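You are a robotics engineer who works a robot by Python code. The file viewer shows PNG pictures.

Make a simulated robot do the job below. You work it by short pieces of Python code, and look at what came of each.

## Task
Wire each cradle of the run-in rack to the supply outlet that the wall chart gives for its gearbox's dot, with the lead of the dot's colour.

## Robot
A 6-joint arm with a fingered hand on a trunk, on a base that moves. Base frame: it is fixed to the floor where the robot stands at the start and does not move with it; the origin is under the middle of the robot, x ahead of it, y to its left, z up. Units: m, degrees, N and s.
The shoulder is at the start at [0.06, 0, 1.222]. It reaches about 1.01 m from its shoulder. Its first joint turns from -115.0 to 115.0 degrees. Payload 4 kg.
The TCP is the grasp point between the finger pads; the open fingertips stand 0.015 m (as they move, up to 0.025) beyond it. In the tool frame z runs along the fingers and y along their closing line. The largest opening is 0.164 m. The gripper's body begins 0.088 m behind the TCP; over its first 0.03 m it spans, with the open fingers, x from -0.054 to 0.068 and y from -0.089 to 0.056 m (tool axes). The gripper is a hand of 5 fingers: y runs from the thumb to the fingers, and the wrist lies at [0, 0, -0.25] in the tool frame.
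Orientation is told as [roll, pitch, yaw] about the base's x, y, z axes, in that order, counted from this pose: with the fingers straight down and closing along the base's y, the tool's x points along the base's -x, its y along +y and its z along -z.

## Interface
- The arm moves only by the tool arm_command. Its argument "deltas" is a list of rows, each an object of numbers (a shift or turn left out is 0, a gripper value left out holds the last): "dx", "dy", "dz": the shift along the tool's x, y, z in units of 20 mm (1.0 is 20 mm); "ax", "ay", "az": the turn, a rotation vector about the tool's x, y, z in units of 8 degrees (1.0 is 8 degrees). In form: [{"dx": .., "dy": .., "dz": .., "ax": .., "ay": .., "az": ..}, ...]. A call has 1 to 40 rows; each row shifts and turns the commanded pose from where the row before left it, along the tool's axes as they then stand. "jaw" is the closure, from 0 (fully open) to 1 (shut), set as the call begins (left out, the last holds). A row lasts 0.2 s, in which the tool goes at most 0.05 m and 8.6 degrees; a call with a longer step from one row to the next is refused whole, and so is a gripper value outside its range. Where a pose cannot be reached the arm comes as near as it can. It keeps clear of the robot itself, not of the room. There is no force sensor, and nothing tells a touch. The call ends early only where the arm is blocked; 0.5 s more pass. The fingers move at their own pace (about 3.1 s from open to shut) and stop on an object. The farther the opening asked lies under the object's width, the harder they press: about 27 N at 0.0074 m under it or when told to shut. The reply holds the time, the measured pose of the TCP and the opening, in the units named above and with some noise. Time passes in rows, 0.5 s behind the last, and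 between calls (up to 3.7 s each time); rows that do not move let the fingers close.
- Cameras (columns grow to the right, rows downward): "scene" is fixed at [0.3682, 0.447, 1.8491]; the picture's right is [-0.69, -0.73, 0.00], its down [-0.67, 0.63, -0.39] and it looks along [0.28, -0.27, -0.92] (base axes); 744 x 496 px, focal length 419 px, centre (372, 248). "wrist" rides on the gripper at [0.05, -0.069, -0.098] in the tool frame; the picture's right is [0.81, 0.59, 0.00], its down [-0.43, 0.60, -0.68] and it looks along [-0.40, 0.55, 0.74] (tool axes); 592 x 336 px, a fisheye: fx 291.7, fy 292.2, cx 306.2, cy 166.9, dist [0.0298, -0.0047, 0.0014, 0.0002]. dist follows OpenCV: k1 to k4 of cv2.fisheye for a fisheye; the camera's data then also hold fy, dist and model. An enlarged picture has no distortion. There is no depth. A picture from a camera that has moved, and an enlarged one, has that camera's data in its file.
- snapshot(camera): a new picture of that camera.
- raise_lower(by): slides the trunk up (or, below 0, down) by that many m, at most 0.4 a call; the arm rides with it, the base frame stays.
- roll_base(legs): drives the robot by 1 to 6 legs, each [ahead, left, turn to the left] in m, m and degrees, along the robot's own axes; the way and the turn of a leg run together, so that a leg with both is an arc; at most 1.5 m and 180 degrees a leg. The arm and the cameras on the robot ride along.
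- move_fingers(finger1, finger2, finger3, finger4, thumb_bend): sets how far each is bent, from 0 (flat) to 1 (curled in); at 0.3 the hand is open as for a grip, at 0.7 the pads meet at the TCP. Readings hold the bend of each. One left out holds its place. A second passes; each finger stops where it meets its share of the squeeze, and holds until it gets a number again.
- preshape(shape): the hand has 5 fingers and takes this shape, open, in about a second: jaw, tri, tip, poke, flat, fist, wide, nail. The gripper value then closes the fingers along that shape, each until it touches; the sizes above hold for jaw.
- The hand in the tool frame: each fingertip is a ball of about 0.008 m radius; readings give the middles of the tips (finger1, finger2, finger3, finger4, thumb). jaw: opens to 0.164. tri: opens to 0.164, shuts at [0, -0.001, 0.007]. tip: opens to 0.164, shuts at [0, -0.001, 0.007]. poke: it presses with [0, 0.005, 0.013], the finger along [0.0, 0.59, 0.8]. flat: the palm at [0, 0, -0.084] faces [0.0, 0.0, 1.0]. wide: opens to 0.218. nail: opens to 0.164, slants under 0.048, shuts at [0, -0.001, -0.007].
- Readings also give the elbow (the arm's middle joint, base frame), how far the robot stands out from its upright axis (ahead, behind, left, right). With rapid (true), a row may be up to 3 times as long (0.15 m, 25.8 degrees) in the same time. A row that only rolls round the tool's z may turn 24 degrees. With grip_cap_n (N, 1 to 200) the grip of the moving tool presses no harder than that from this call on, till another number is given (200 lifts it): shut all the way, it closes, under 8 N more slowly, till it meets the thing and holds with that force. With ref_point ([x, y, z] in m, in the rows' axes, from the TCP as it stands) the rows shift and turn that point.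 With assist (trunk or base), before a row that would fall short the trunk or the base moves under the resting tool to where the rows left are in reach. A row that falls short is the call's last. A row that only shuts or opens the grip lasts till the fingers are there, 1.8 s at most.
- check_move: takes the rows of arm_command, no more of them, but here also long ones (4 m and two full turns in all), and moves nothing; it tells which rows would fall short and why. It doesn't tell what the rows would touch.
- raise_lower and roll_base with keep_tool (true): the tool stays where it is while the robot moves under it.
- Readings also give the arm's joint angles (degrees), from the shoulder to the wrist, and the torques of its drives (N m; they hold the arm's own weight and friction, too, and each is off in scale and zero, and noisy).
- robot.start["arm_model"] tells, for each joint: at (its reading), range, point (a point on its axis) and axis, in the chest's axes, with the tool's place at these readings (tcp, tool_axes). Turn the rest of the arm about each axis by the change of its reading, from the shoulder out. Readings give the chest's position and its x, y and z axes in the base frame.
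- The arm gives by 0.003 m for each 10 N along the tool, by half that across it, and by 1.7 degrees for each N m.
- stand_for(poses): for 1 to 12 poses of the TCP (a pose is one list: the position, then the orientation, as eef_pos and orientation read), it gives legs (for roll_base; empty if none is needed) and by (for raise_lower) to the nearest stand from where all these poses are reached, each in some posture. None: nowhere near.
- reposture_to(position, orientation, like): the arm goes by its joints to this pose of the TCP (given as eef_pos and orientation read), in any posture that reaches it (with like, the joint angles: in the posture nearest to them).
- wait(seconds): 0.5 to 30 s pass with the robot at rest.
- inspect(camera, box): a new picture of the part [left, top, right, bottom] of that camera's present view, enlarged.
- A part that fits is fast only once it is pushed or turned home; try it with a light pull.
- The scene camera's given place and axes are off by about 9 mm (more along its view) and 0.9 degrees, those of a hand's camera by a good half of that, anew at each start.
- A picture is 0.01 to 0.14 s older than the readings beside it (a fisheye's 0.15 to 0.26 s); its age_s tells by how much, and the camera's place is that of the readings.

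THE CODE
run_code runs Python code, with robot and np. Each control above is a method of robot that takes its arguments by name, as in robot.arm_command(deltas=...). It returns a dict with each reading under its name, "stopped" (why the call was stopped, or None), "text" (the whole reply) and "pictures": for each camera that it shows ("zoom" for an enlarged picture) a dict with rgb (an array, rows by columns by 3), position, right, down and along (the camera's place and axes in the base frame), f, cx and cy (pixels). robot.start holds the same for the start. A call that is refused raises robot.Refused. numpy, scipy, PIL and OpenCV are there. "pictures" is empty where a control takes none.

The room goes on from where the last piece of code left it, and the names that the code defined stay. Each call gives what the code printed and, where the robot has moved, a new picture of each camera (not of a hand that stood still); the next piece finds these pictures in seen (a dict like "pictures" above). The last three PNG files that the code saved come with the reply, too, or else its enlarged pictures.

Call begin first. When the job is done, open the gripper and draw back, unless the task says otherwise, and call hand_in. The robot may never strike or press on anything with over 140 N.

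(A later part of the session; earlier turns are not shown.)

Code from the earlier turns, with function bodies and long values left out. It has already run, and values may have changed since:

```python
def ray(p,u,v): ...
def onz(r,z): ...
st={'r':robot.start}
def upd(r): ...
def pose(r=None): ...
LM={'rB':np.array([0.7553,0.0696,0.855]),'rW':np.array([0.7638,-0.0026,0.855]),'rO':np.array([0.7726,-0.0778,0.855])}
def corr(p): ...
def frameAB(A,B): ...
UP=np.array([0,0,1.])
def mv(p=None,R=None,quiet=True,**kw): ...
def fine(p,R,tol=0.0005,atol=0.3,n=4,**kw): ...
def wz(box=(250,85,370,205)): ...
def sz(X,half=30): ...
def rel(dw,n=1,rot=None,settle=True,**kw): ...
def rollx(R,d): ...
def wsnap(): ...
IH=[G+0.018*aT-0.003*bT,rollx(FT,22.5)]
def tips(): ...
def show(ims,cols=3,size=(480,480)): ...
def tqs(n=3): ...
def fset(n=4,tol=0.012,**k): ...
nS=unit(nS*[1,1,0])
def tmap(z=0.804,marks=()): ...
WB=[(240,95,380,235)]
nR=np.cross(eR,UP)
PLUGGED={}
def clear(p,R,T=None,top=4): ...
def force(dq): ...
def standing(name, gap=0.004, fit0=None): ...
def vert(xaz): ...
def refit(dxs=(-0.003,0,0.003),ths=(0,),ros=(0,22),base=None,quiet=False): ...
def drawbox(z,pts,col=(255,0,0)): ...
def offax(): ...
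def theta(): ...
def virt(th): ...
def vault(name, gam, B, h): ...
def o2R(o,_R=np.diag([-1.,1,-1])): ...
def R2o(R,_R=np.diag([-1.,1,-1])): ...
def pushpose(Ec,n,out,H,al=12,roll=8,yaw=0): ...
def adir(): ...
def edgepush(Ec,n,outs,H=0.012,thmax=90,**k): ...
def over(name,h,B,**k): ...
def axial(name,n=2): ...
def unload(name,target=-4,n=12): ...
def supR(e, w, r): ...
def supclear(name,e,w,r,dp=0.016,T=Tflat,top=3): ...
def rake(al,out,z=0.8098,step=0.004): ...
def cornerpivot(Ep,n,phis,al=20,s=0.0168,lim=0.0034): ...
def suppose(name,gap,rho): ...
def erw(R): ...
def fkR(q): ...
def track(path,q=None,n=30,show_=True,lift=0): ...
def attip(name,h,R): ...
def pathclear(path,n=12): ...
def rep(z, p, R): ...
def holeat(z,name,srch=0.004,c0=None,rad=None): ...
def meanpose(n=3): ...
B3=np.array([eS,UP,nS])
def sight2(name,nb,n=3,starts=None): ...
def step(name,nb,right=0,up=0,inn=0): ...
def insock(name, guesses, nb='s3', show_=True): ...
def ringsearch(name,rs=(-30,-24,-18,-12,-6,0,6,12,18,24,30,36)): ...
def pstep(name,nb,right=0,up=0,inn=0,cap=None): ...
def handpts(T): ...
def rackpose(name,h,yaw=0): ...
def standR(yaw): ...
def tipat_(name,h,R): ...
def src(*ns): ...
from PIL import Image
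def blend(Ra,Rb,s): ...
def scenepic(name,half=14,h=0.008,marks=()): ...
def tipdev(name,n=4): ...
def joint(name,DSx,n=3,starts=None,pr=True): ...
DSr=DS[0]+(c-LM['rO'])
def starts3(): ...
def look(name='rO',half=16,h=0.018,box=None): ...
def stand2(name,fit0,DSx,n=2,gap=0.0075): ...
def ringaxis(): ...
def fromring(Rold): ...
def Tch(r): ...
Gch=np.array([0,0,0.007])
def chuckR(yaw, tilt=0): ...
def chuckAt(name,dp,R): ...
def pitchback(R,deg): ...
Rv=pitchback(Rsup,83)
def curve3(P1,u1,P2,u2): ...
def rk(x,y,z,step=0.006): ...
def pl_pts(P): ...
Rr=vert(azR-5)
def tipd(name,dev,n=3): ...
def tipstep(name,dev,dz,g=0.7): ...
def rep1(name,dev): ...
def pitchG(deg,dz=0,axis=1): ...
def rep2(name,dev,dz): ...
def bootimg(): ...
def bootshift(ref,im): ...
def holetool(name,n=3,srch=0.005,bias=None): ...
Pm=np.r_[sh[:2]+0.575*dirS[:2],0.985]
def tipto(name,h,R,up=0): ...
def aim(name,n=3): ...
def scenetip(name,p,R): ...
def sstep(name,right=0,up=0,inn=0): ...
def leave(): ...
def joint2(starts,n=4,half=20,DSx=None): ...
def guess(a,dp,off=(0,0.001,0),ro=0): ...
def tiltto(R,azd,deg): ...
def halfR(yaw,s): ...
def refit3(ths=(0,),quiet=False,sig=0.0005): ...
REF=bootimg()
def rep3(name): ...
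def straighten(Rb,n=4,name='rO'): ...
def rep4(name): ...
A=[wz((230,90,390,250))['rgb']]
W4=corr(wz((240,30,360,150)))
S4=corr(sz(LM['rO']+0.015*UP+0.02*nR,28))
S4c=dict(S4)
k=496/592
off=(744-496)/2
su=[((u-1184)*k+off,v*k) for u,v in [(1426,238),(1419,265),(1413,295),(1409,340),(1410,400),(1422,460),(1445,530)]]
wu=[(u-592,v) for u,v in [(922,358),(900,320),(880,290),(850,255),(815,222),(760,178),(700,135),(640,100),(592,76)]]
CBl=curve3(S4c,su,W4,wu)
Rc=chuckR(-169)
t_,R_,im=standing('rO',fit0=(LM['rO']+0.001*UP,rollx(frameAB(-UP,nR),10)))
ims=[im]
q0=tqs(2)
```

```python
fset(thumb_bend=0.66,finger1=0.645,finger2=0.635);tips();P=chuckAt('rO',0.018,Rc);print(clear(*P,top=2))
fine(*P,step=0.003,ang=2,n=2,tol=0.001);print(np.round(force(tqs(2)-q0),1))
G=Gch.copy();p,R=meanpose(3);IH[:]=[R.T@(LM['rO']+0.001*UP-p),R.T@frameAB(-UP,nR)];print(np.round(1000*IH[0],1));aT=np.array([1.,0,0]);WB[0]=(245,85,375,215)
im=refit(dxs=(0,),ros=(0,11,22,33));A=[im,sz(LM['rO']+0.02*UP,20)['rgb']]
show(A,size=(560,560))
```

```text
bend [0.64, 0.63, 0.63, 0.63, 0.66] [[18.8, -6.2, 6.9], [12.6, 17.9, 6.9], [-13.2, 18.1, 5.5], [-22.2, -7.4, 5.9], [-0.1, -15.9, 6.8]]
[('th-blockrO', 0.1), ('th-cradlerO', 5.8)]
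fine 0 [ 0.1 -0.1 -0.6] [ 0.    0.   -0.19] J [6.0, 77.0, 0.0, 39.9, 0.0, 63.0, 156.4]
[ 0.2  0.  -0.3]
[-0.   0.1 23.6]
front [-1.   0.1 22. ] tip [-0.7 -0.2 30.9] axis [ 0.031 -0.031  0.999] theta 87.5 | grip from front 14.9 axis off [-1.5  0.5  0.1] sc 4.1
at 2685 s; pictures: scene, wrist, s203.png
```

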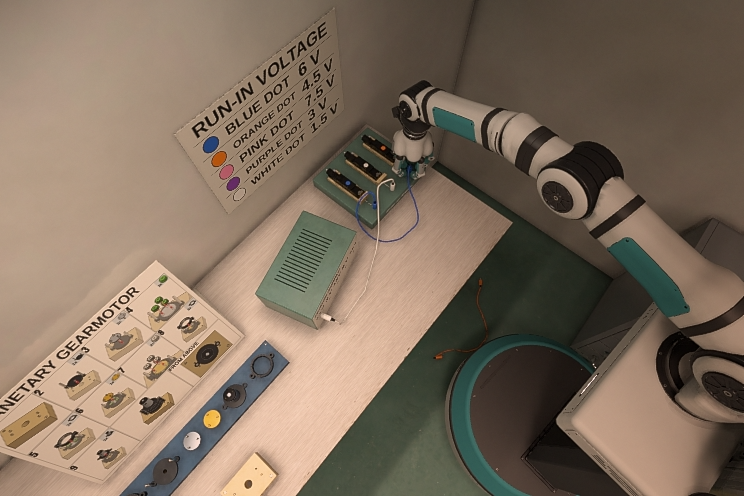

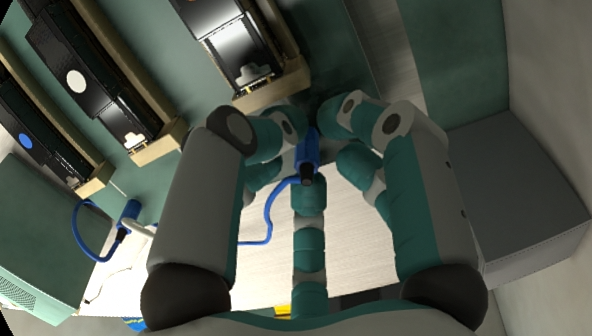

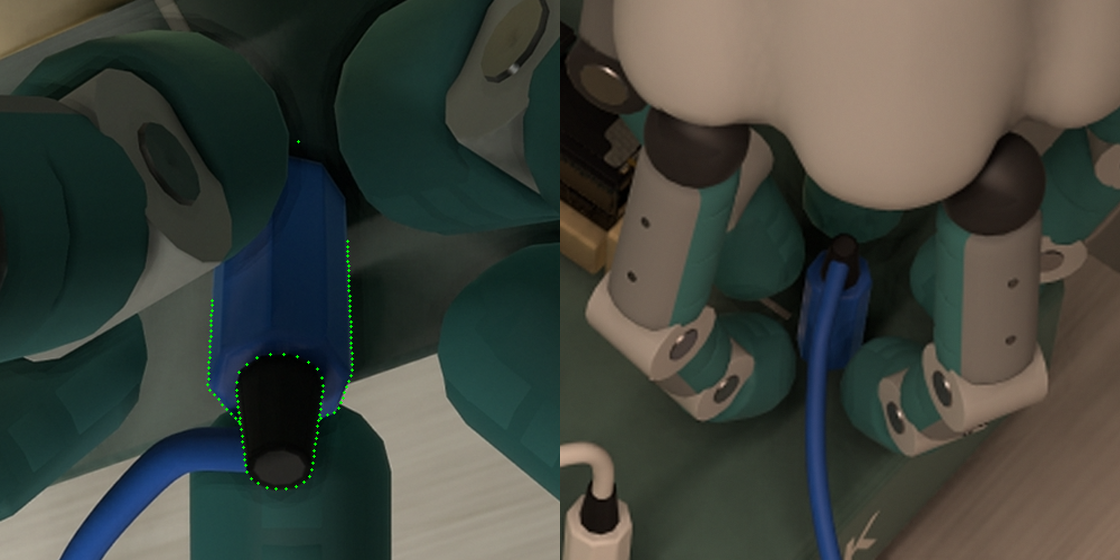

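```python
p,R=pose();rel(R@np.array([-0.0014,0.0003,0]));q0=tqs(3)
upd(robot.arm_command(deltas=[{}]*7,jaw=1.0,grip_cap_n=6));print(np.round(force(tqs(2)-q0),1),st['r']['opening']);tips();A=[wz(WB[0])['rgb'],sz(LM['rO']+0.02*UP,20)['rgb']]
upd(robot.arm_command(deltas=[{}]*4,jaw=1.0,grip_cap_n=27));print(np.round(force(tqs(2)-q0),1),st['r']['opening']);tips();A+=[wz(WB[0])['rgb'],sz(LM['rO']+0.02*UP,20)['rgb']]
pS,RS=meanpose(6);print('hole in tool by kinematics',np.round(1000*RS.T@(LM['rO']+0.001*UP-pS),1))
show(A,cols=4,size=(450,450))
```

```text
[ 1.2 -1.1 -0.5] 0.0081
bend [0.68, 0.68, 0.67, 0.67, 0.68] [[10.1, -4.0, 7.1], [7.6, 10.1, 8.1], [-8.2, 10.9, 6.3], [-12.8, -4.5, 6.5], [0.0, -11.8, 5.8]]
[ 1.6 -1.6 -3.1] 0.0087
bend [0.7, 0.69, 0.69, 0.69, 0.68] [[9.0, -3.5, 5.7], [6.5, 9.0, 6.4], [-8.1, 9.5, 5.0], [-10.5, -3.6, 6.0], [0.0, -10.2, 5.3]]
hole in tool by kinematics [ 0.2  1.4 22.3]
at 2696 s; pictures: scene, wrist, s204.png
```

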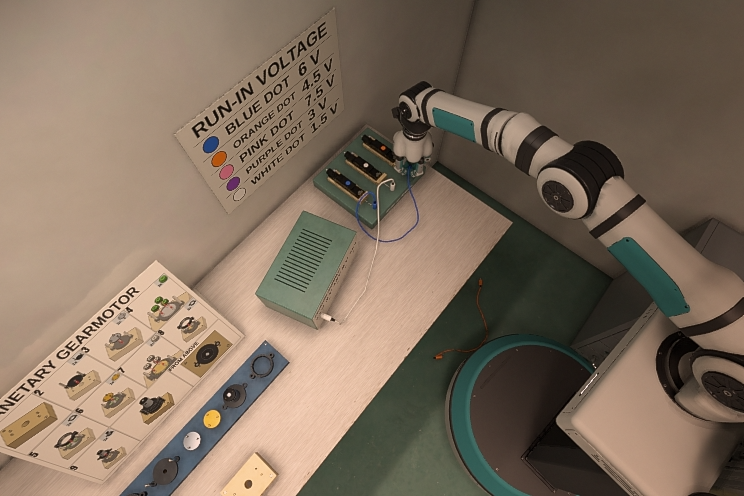

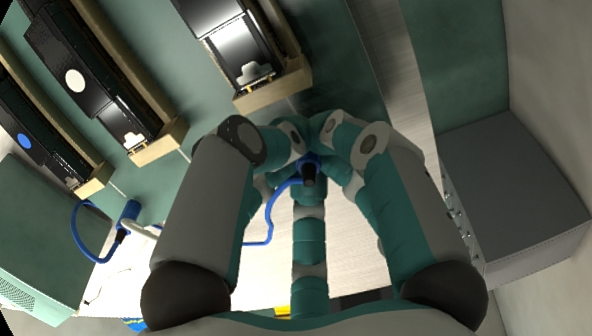

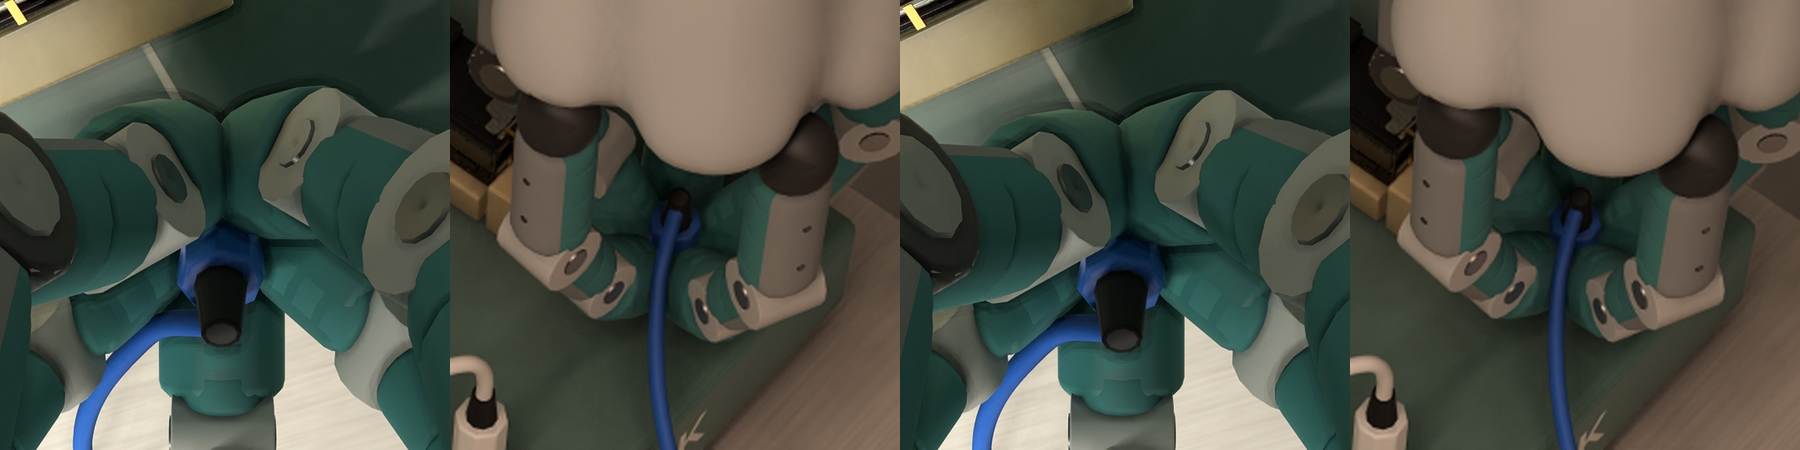

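```python
BB=(284,146,334,196)
def pullout():
    global REF
    REF=bootimg()
    for i in range(12):
        rel([0,0,0.002]);f=force(tqs(2)-q0);p,_=meanpose(2);im=bootimg();b=bootshift(REF,im);print(np.round(1000*(p-pS),1),'F',np.round(f,1),b)
        if (p-pS)[2]>0.008 or f[2]<-19 or abs(b[1])>2: break
    ims=[REF,im]
    for dz in (0.006,0.008):
        rel([0,0,dz],2);h,X,s,im,p,R=holetool('rO');ims.append(im)
        print('seen',np.round(1000*h,1),'kin',np.round(1000*X,1),'%.2f'%s,'moved (tool)',np.round(1000*R.T@(p-pS),1))
    return ims
show(pullout(),cols=4,size=(450,450))
```

```text
[0.2 0.  0.3] F [ 0.7 -1.4 -7.9] [0.04 0.   1.  ]
[ 0.1 -0.6  2.5] F [ 0.8 -1.8 -9. ] [0. 0. 1.]
[ 0.1 -0.5  4.4] F [ 1.6 -2.6 -8.9] [0.   0.   0.99]
[-2.1  0.4  8.8] F [ 2.7 -1.2  0.1] [0.   0.11 0.98]
seen [ 2.6 -2.4 36.3] kin [ 0.1 -0.7 36.3] 0.28 moved (tool) [  0.1   2.1 -13. ]
seen [-0.7  0.8 45.8] kin [ 0.   0.9 45.8] 0.70 moved (tool) [  0.2   0.5 -22.5]
at 2715 s; pictures: scene, wrist, s205.png
```

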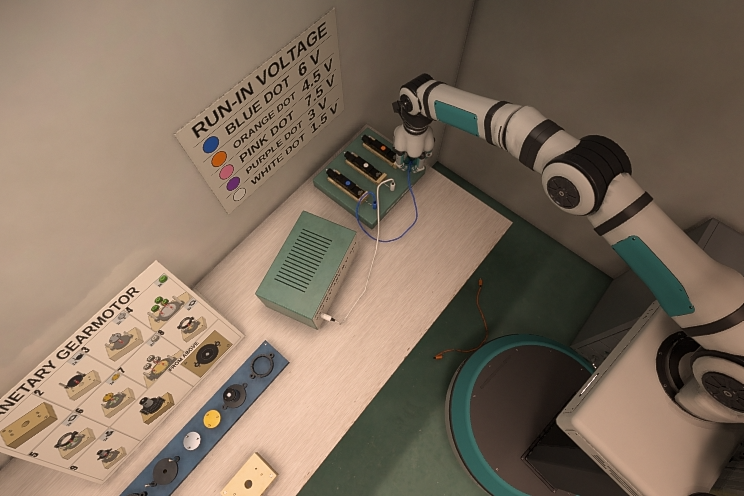

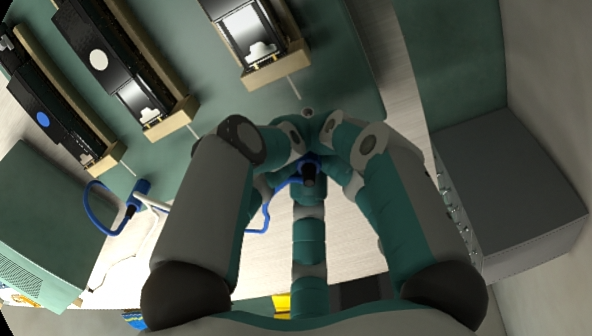

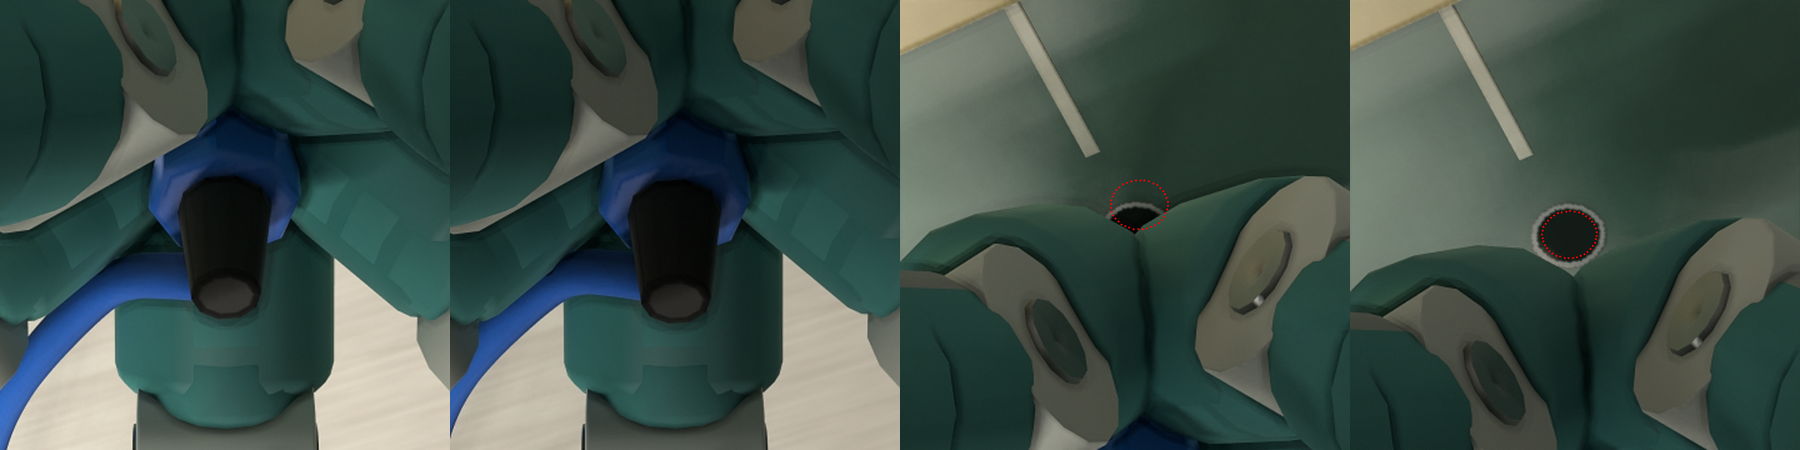

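```python
TIP=np.array([-0.0003,0.001,0.0318]);HT=TIP[:2].copy()
def tosupply(first):
    rel([0,0,0.05],3)
    path=[(np.array([0.71,-0.04,0.975]),first),(np.array([0.63,0.10,0.98]),Rv),(Pm,Rv)]
    for P in path: mv(*P,step=0.012,ang=4)
    upd(robot.wait(seconds=0.5));print(bootshift(REF,bootimg()))
    r=upd(robot.raise_lower(by=-0.15,keep_tool=True));print(r['stopped'],r['joint angles'],r['chest position'])
    for k,deg in enumerate((68,53,41,29,15,0)):
        r=mv(Pm+[0,0,-0.005*(k+1)],pitchback(supR(7,0,-72),deg),ang=3)
        if r['stopped'] or abs(r['joint angles'][4])>40: print('check',deg,r['joint angles']);break
    upd(robot.wait(seconds=0.5));print(r['joint angles'],bootshift(REF,bootimg()))
tosupply(chuckR(-140))
Rsup=supR(7,0,-72);path=[tipto('s6',0.04,Rsup,0.04),tipto('s6',0.03,Rsup,0.015)];print(pathclear(path));track(path+[tipto('s6',-0.009,Rsup)])
for P in path: mv(*P,step=0.008)
upd(robot.wait(seconds=0.5))
show([wz((150,20,470,336))['rgb'],sz(LM['s6']+0.04*nS,60)['rgb']],size=(700,700))
```

```text
[-0.04  0.    0.78]
None [-22.7, 26.3, 0.0, 88.3, 0.2, 65.2, 107.6] [0.0027, 0.0018, 1.0709]
[-22.3, 26.4, 0.0, 139.8, -1.0, -69.3, 108.6] [ 0.15 -0.11  0.54]
[('f3k-table', 48.5), ('f3k-table', 23.5)]
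[-20.  39. 131.  -3. -74. 108.]  wrist range [ -3. -74. 108.] [ -1. -69. 109.] err 0.0
[-20.  44. 128.  -3. -75. 108.]  wrist range [ -3. -75. 108.] [ -3. -74. 108.] err 0.0
[-21.  48. 120.  -2. -72. 108.]  wrist range [ -3. -75. 108.] [ -2. -72. 108.] err 0.0
at 2741 s; pictures: scene, wrist, s206.png
```

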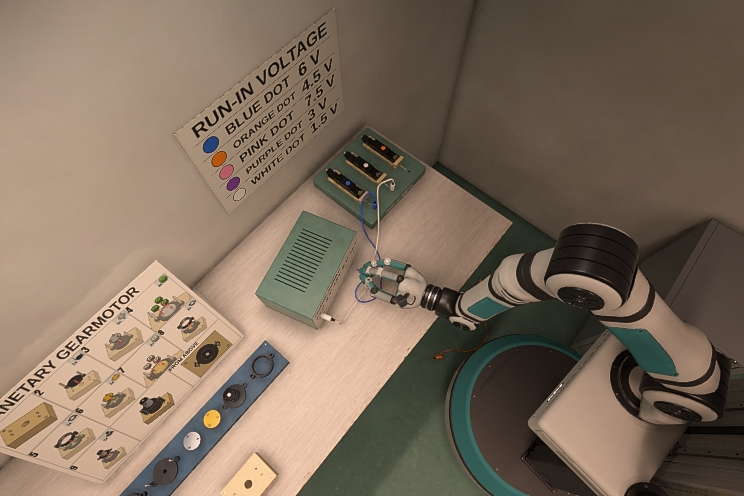

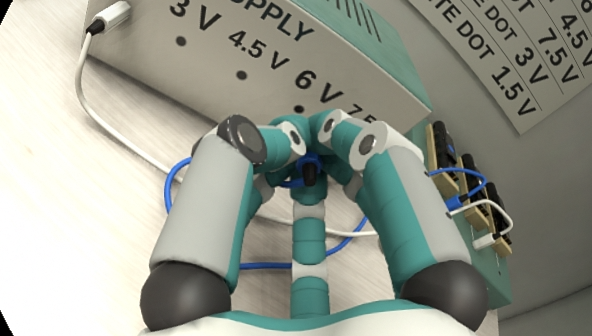

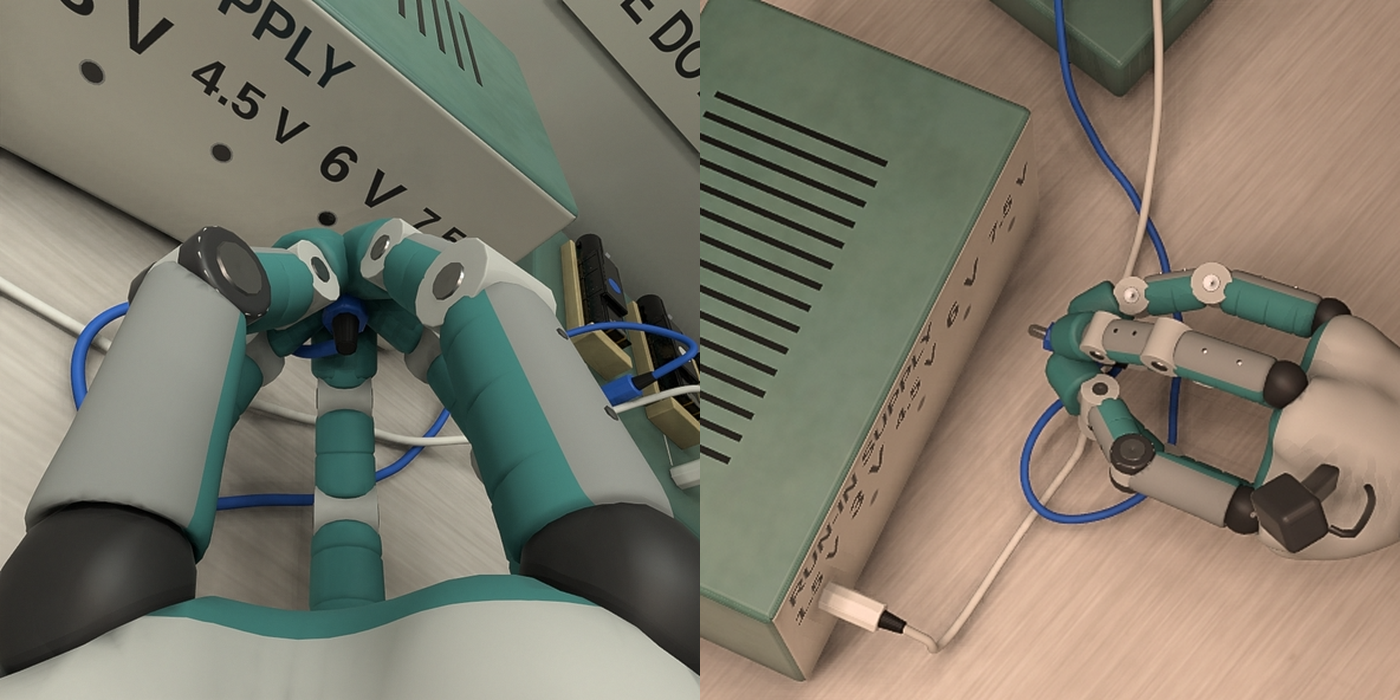

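```python
q0=tqs(2);mv(*tipto('s6',0.025,Rsup,0.001),step=0.004);print(np.round(B3@force(tqs(2)-q0),1));REF=bootimg();ims=[]
d,im,p,R=aim('s6')
for h_ in (0.016,0.011,0.007):
    rel(B3.T@np.array([0.8*d[0],0.8*d[1],d[2]+h_]),2);d,im,p,R=aim('s6');ims.append(im)
ims.append(sz(LM['s6']+0.010*nS,12)['rgb']);print(np.round(B3@force(tqs(2)-q0),1));show(ims,cols=4,size=(450,450))
```

```text
[-0.1 -0.  -0.4]
hole from tip: right -0.9 up -0.3 out -25.4 | kin [ -1.3  -1.9 -25.4] 0.70 [('f3k-table', 10.4), ('f4k-table', 10.8)]
hole from tip: right 0.5 up 0.2 out -15.0 | kin [ -0.3  -2.2 -15. ] 0.70 [('f3k-table', 10.7), ('f4k-table', 11.1)]
hole from tip: right -1.0 up -0.4 out -10.7 | kin [  0.1  -2.5 -10.7] 0.70 [('f3k-table', 11.0), ('f4k-table', 11.4)]
hole from tip: right -0.4 up -0.2 out -8.4 | kin [ 0.5 -2.4 -8.4] 0.42 [('f3k-table', 10.9), ('f4k-table', 11.3)]
[-0.1 -0.1  0.7]
at 2756 s; pictures: scene, wrist, s207.png
```

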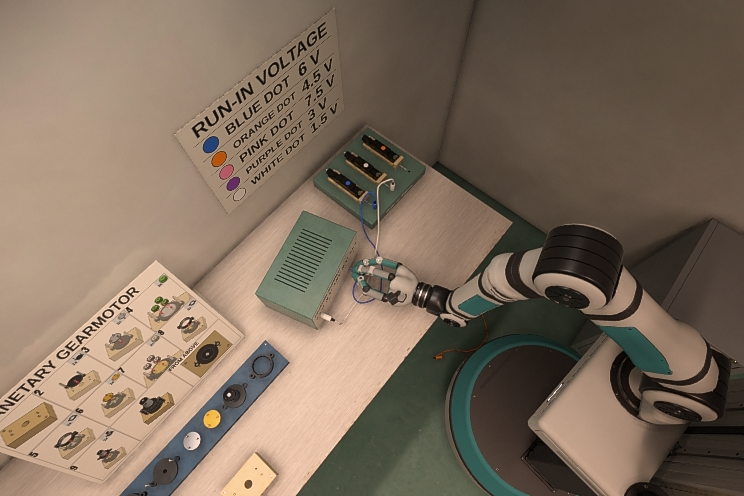

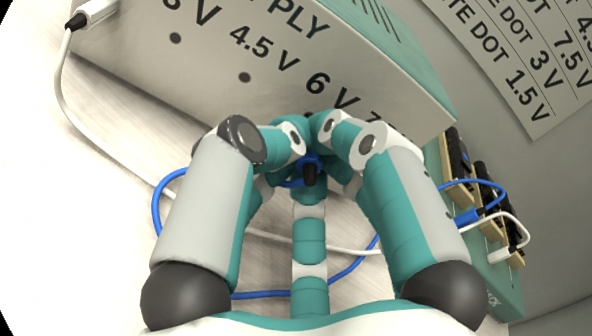

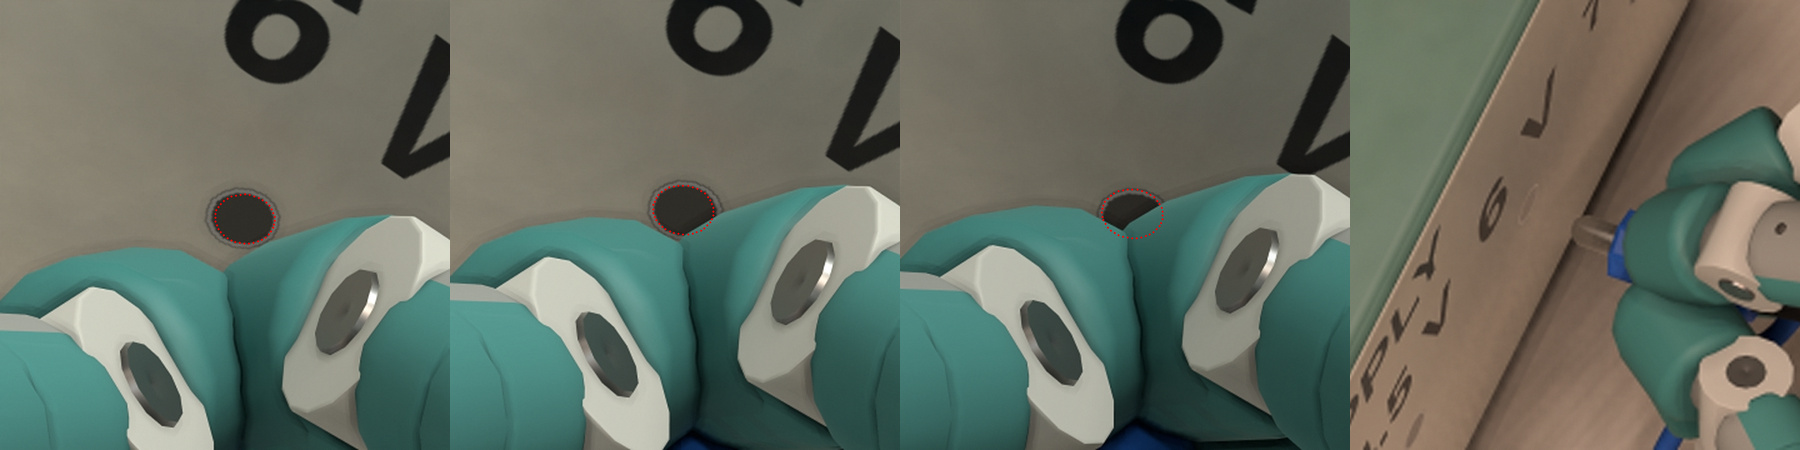

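```python
rel(B3.T@np.array([0,-0.001,-0.005]),3);q0=tqs(4);ims=[]
for i in range(6):
    d,g,f,im=sstep('s6',0,0,1.4);ims.append(im)
    if f[2]>3.5: break
show(ims[-5:],cols=5,size=(360,360))
```

```text
tip [2.  0.9 2.4] grip [2.1 3.9] F r/u/o [-0.   0.1 -0. ] boot [0. 0. 1.] [('f3k-table', 9.3)]
tip [0.1 0.5 0.4] grip [0.2 3.6] F r/u/o [-0.   0.1  0.3] boot [0. 0. 1.] [('f3k-table', 9.0)]
tip [ 0.3  1.  -1.8] grip [0.3 4. ] F r/u/o [0.  3.1 1.6] boot [0.11 0.26 0.98] [('f3k-table', 9.3)]
tip [ 0.3  0.9 -1.9] grip [0.5 3.9] F r/u/o [-1.6  2.3  1.3] boot [0.15 0.26 0.98] [('f3k-table', 9.3)]
tip [ 1.2  1.9 -5.3] grip [1.3 4.8] F r/u/o [-1.4  4.1  4.8] boot [0.15 0.3  0.97] [('f1-supply', 9.5)]
at 2778 s; pictures: scene, wrist, s208.png
```

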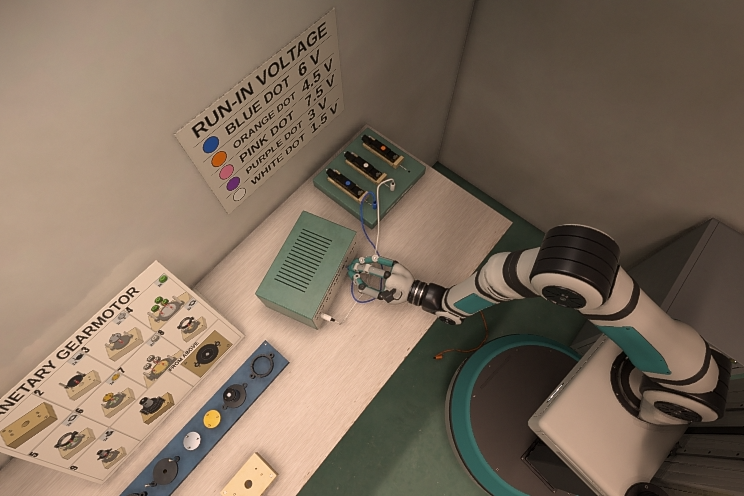

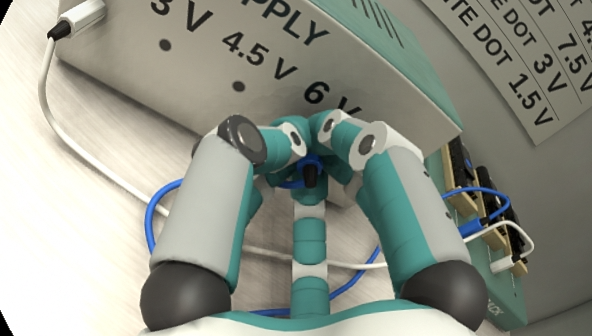

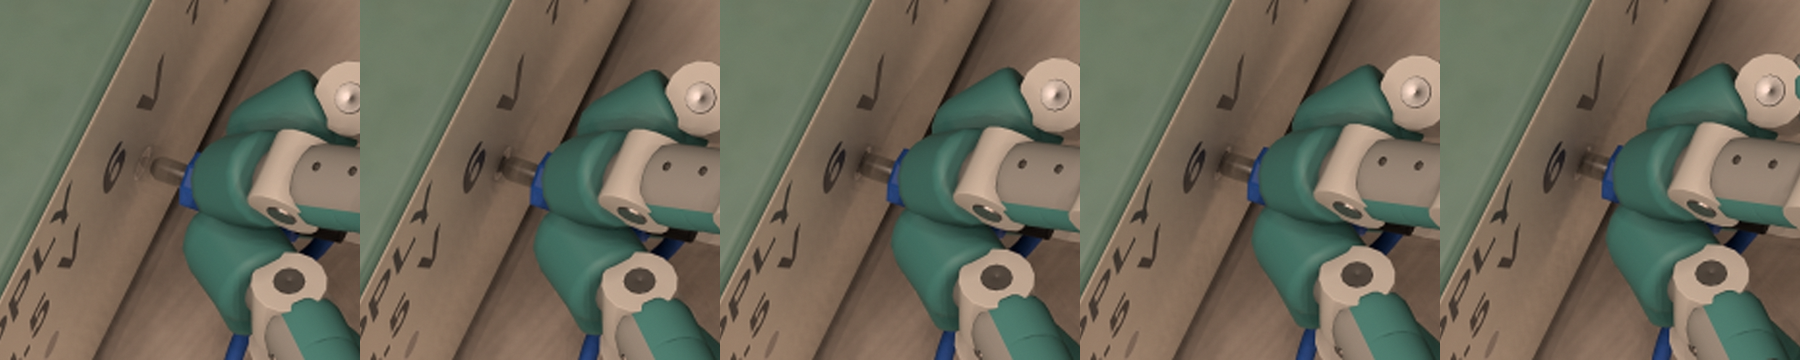

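```python
ims=[]
for i in range(11):
    d,g,f,im=sstep('s6',float(np.clip(0.15*f[0],-0.3,0.3)),-0.35 if f[1]<4.5 else 0,1.5);ims.append(im)
    if f[2]>17.5: break
show(ims[-5:],cols=5,size=(360,360));tips()
```

```text
tip [ 1.2  1.9 -5.3] grip [1.4 4.8] F r/u/o [-1.3  4.   4.5] boot [0.15 0.3  0.97] [('f1-supply', 9.5)]
tip [ 0.4  1.6 -5.1] grip [0.5 4.5] F r/u/o [-0.5  4.6  6.3] boot [0.15 0.37 0.95] [('f3k-table', 9.5)]
tip [ 0.6  0.7 -5.2] grip [0.7 3.7] F r/u/o [-0.1  5.   8.2] boot [0.15 0.41 0.95] [('f3k-table', 8.7)]
tip [ 0.7  1.  -5. ] grip [0.8 4. ] F r/u/o [-0.3  5.4 10. ] boot [0.15 0.45 0.93] [('f3k-table', 9.0)]
tip [ 0.3  0.7 -5.8] grip [0.3 3.6] F r/u/o [ 0.1  5.8 12.2] boot [0.11 0.48 0.92] [('f3k-table', 8.6)]
tip [ 0.8  0.4 -9.5] grip [0.8 3.3] F r/u/o [-0.2  6.3 11.9] boot [0.07 0.48 0.92] [('f1-supply', 5.3)]
tip [-0.3 -0.6 -9.2] grip [-0.2  2.3] F r/u/o [ 0.1  6.2 11.2] boot [0.07 0.52 0.92] [('f1-supply', 5.6)]
tip [-0.4 -0.6 -9.4] grip [-0.3  2.4] F r/u/o [ 0.2  5.1 13.4] boot [0.04 0.56 0.91] [('f1-supply', 5.4)]
tip [-0.3 -0.7 -9.6] grip [-0.2  2.2] F r/u/o [-0.7  6.4 16.4] boot [-0.04  0.63  0.89] [('f1-supply', 5.3)]
tip [ -0.3   0.8 -11.1] grip [-0.3  3.8] F r/u/o [ 0.5  5.3 19.3] boot [-0.11  0.71  0.87] [('f1-supply', 3.7)]
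bend [0.7, 0.69, 0.68, 0.69, 0.67] [[7.6, -4.7, 5.9], [8.1, 8.2, 5.8], [-8.2, 11.2, 6.6], [-10.4, -3.9, 5.9], [-0.2, -9.0, 5.1]]
at 2812 s; pictures: scene, wrist, s209.png
```

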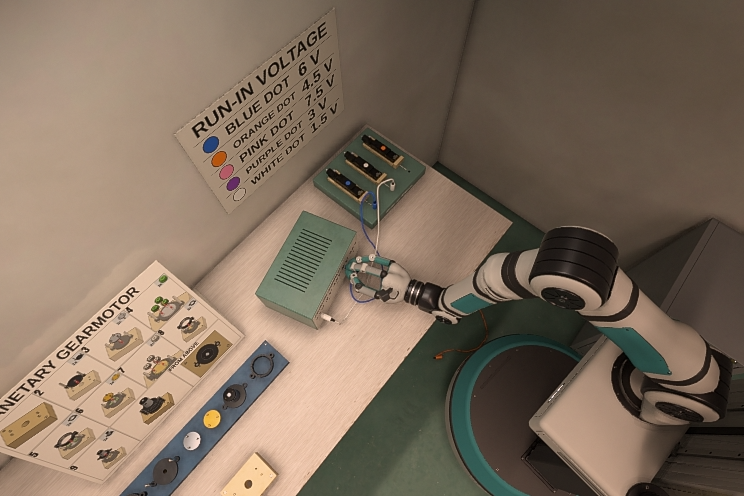

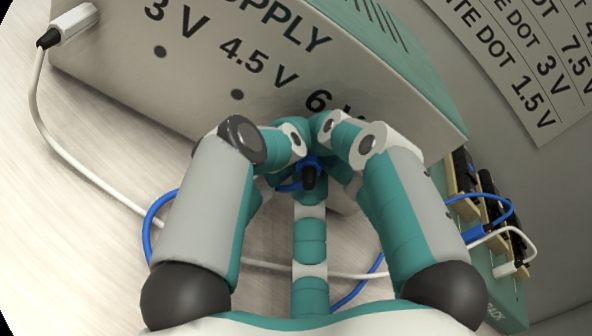

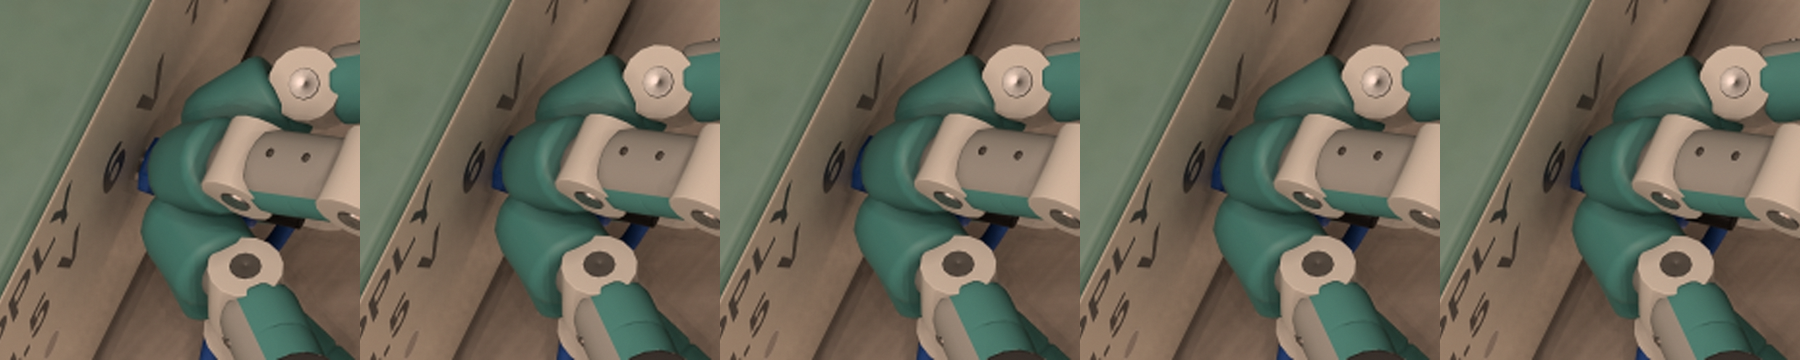

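```python
def letgo(name):
    f=unload(name,target=-3.0);d,g,f,im=sstep(name);ims=[im]
    rel(-0.001*nS);upd(robot.arm_command(deltas=[{}]*5,jaw=0.86,grip_cap_n=200));d,g,f,im=sstep(name);ims.append(im)
    rel(0.005*nS+0.002*UP,2);upd(robot.arm_command(deltas=[{}]*4,jaw=0.80));print(clear(*pose(),top=2))
    rel(0.012*nS+0.005*UP,3);upd(robot.arm_command(deltas=[{}]*4,jaw=0.76));print(clear(*pose(),top=2));ims.append(wz((210,70,410,270))['rgb'])
    rel(0.02*nS+0.012*UP,4);print(np.round(B3@force(tqs(2)-q0),1),st['r']['joint angles']);ims+=[wz((210,70,410,270))['rgb'],sz(LM[name]+0.03*nS,30)['rgb']]
    return ims
show(letgo('s6'))
```

```text
pos 20.3 F n 19.8 e1 0.5 e2 5.4 0.0089
   pos 20.6 F n 11.6 e1 -0.9 e2 2.7 0.0089
   pos 20.9 F n 2.9 e1 0.3 e2 -1.2 0.0088
   pos 21.0 F n -0.6 e1 1.0 e2 0.1 0.0088
   pos 21.1 F n -3.7 e1 0.7 e2 -0.5 0.0088
tip [ -0.9   0.9 -10.4] grip [-0.9  3.9] F r/u/o [ 0.7 -0.6 -4.2] boot [-0.04  0.48  0.94] [('f1-supply', 4.4)]
tip [-0.1  0.3 -9.5] grip [-0.   3.4] F r/u/o [-0.   0.3  1.5] boot [-0.45  0.15  0.65] [('f1-supply', 4.0)]
[('f4k-table', 6.6), ('f3k-table', 6.7)]
[('f4k-table', 11.3), ('f3k-table', 11.3)]
[-0.   0.1 -0.7] [-20.3, 43.3, 0.0, 128.0, -2.8, -74.4, 108.3]
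at 2837 s; pictures: scene, wrist, s210.png
```

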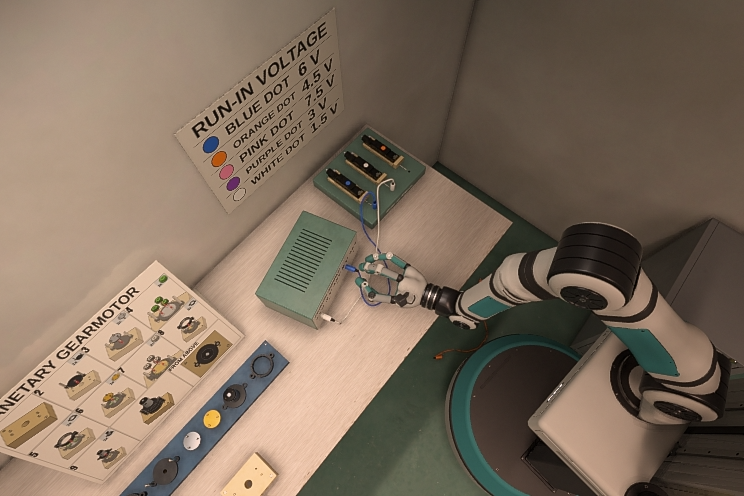

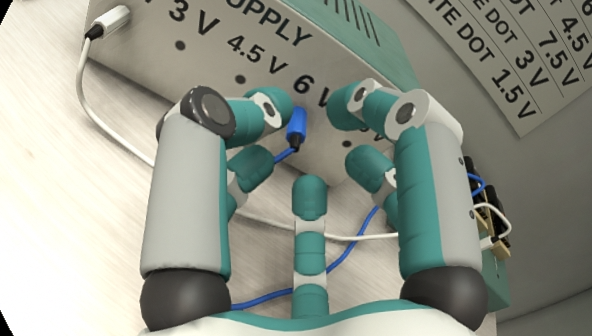

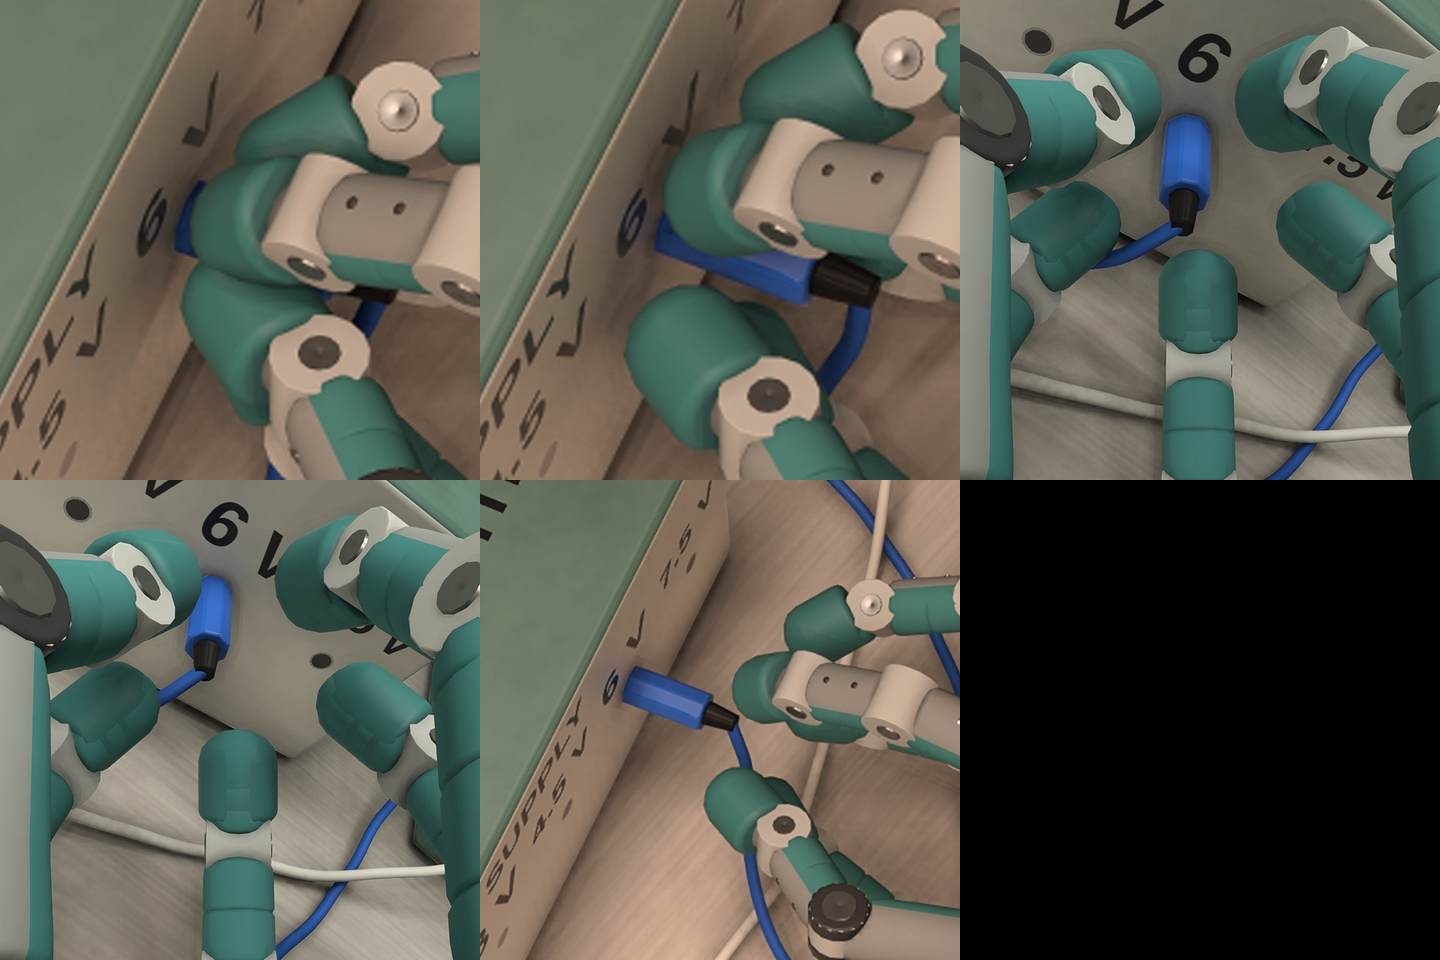

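```python
PLUGGED['s6']=(LM['s6'].copy(),nS.copy())
rel(0.015*UP,3);print(np.round(B3@force(tqs(2)-q0),1));A=[wz((150,20,470,336))['rgb']]
leave()
mv(np.array([0.62,-0.02,1.0]),vert(90));upd(robot.preshape(shape='nail'));upd(robot.arm_command(deltas=[{}]*10,jaw=0.7,grip_cap_n=200));upd(robot.wait(seconds=1))
tmap();z=robot.inspect(camera='scene',box=[400,220,620,400])['pictures']['zoom'];Image.fromarray(z['rgb']).resize((1116,744)).save('sz.png');ZF=corr(z)
```

```text
[-0.   0.2 -0.4]
None [-22.7, 37.6, 0.0, 93.6, 0.0, 49.0, 107.9] [0.0024, 0.0022, 1.2178]
at 2863 s; pictures: scene, wrist, s211.png, sz.png
```

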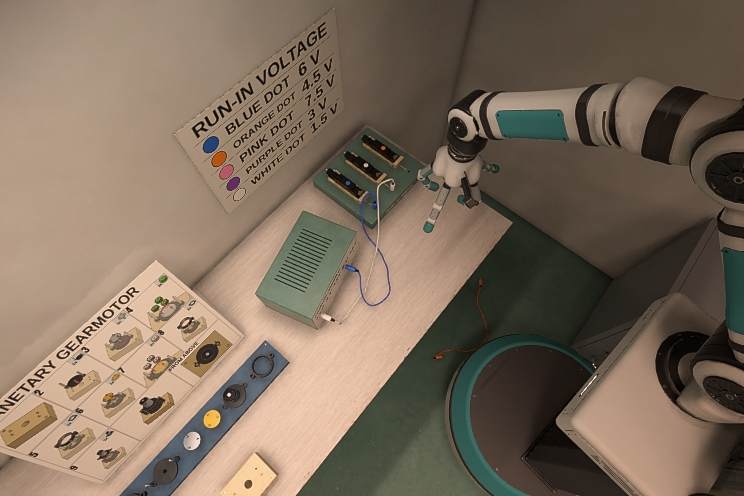

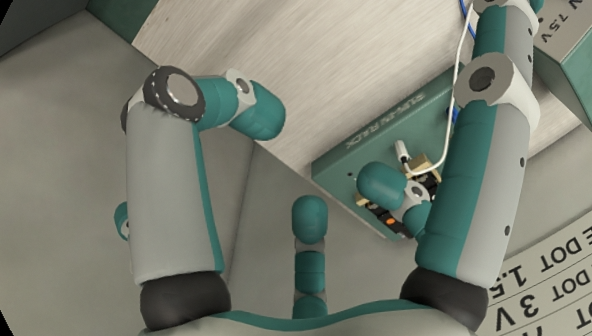

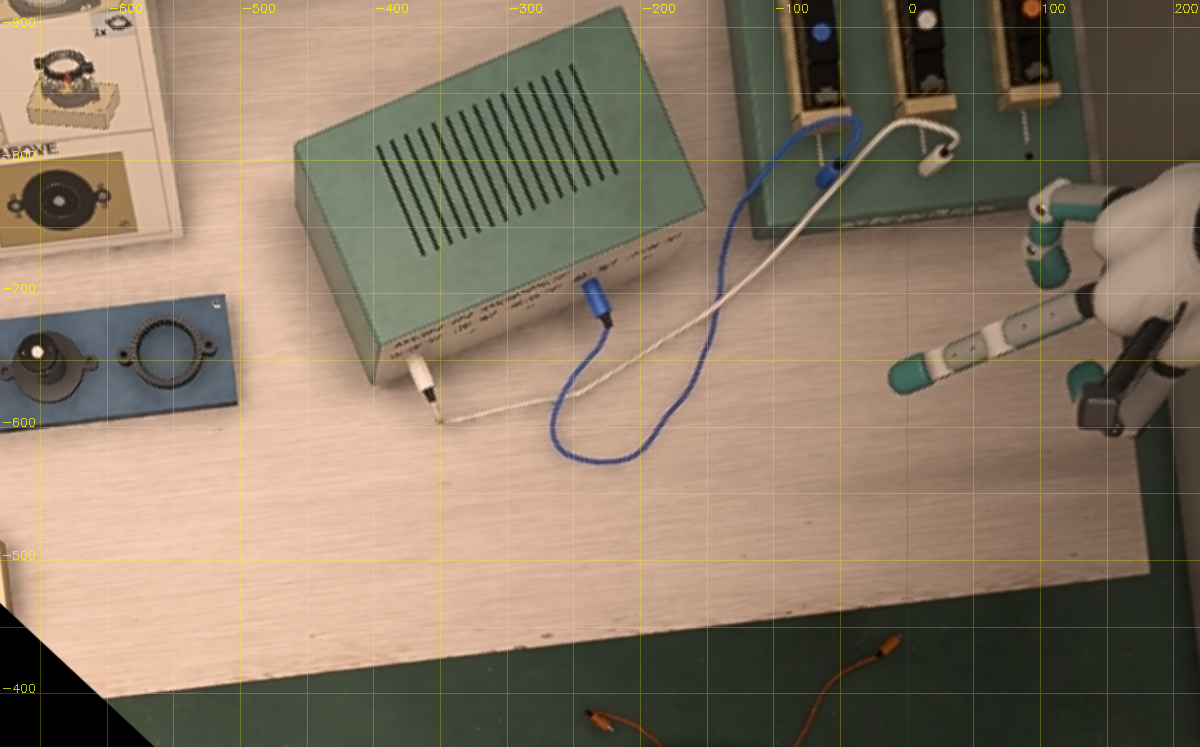

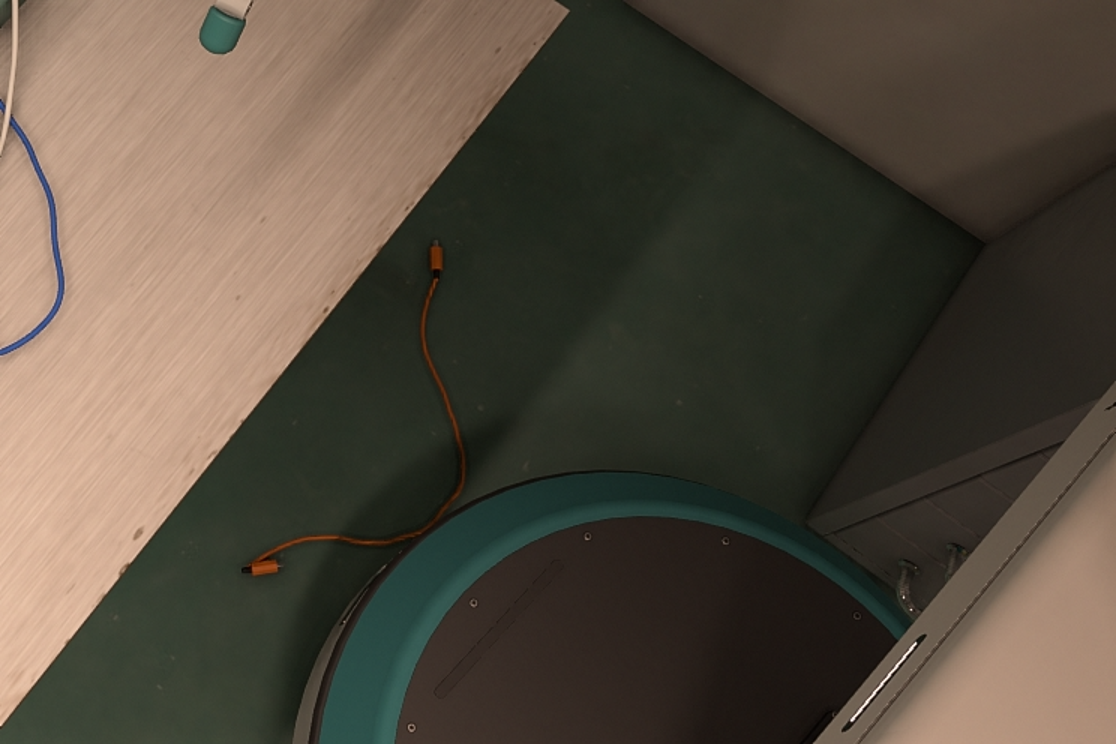

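```python
for nm,u in (('front',(436.5,246)),('back',(436.5,271)),('cab',(808,527)),('wallcorner',(986,243))): print(nm,np.round(onz(ray(ZF,u[0]/1.5,u[1]/1.5),0.005),3))
mv(np.array([0.55,-0.2,1.0]),vert(110));mv(np.array([0.43,-0.37,1.0]),vert(131));upd(robot.wait(seconds=1))
print({k:st['r'][k] for k in ('joint angles','elbow','stands out','trunk travel left (down, up)')})
W=wsnap();Image.fromarray(W['rgb']).resize((1184,672)).save('w.png')
```

```text
front [ 0.493 -0.33   0.005]
back [ 0.474 -0.308  0.005]
cab [ 0.025 -0.379  0.005]
wallcorner [ 0.079 -0.777  0.005]
{'joint angles': [45.3, 29.4, 0.0, 105.1, -0.1, 45.3, -86.3], 'elbow': [0.2086, -0.1474, 1.5064], 'stands out': [0.513, 0.308, 0.308, 0.494], 'trunk travel left (down, up)': [-0.749, 0.241]}
at 2868 s; pictures: scene, wrist, w.png
```

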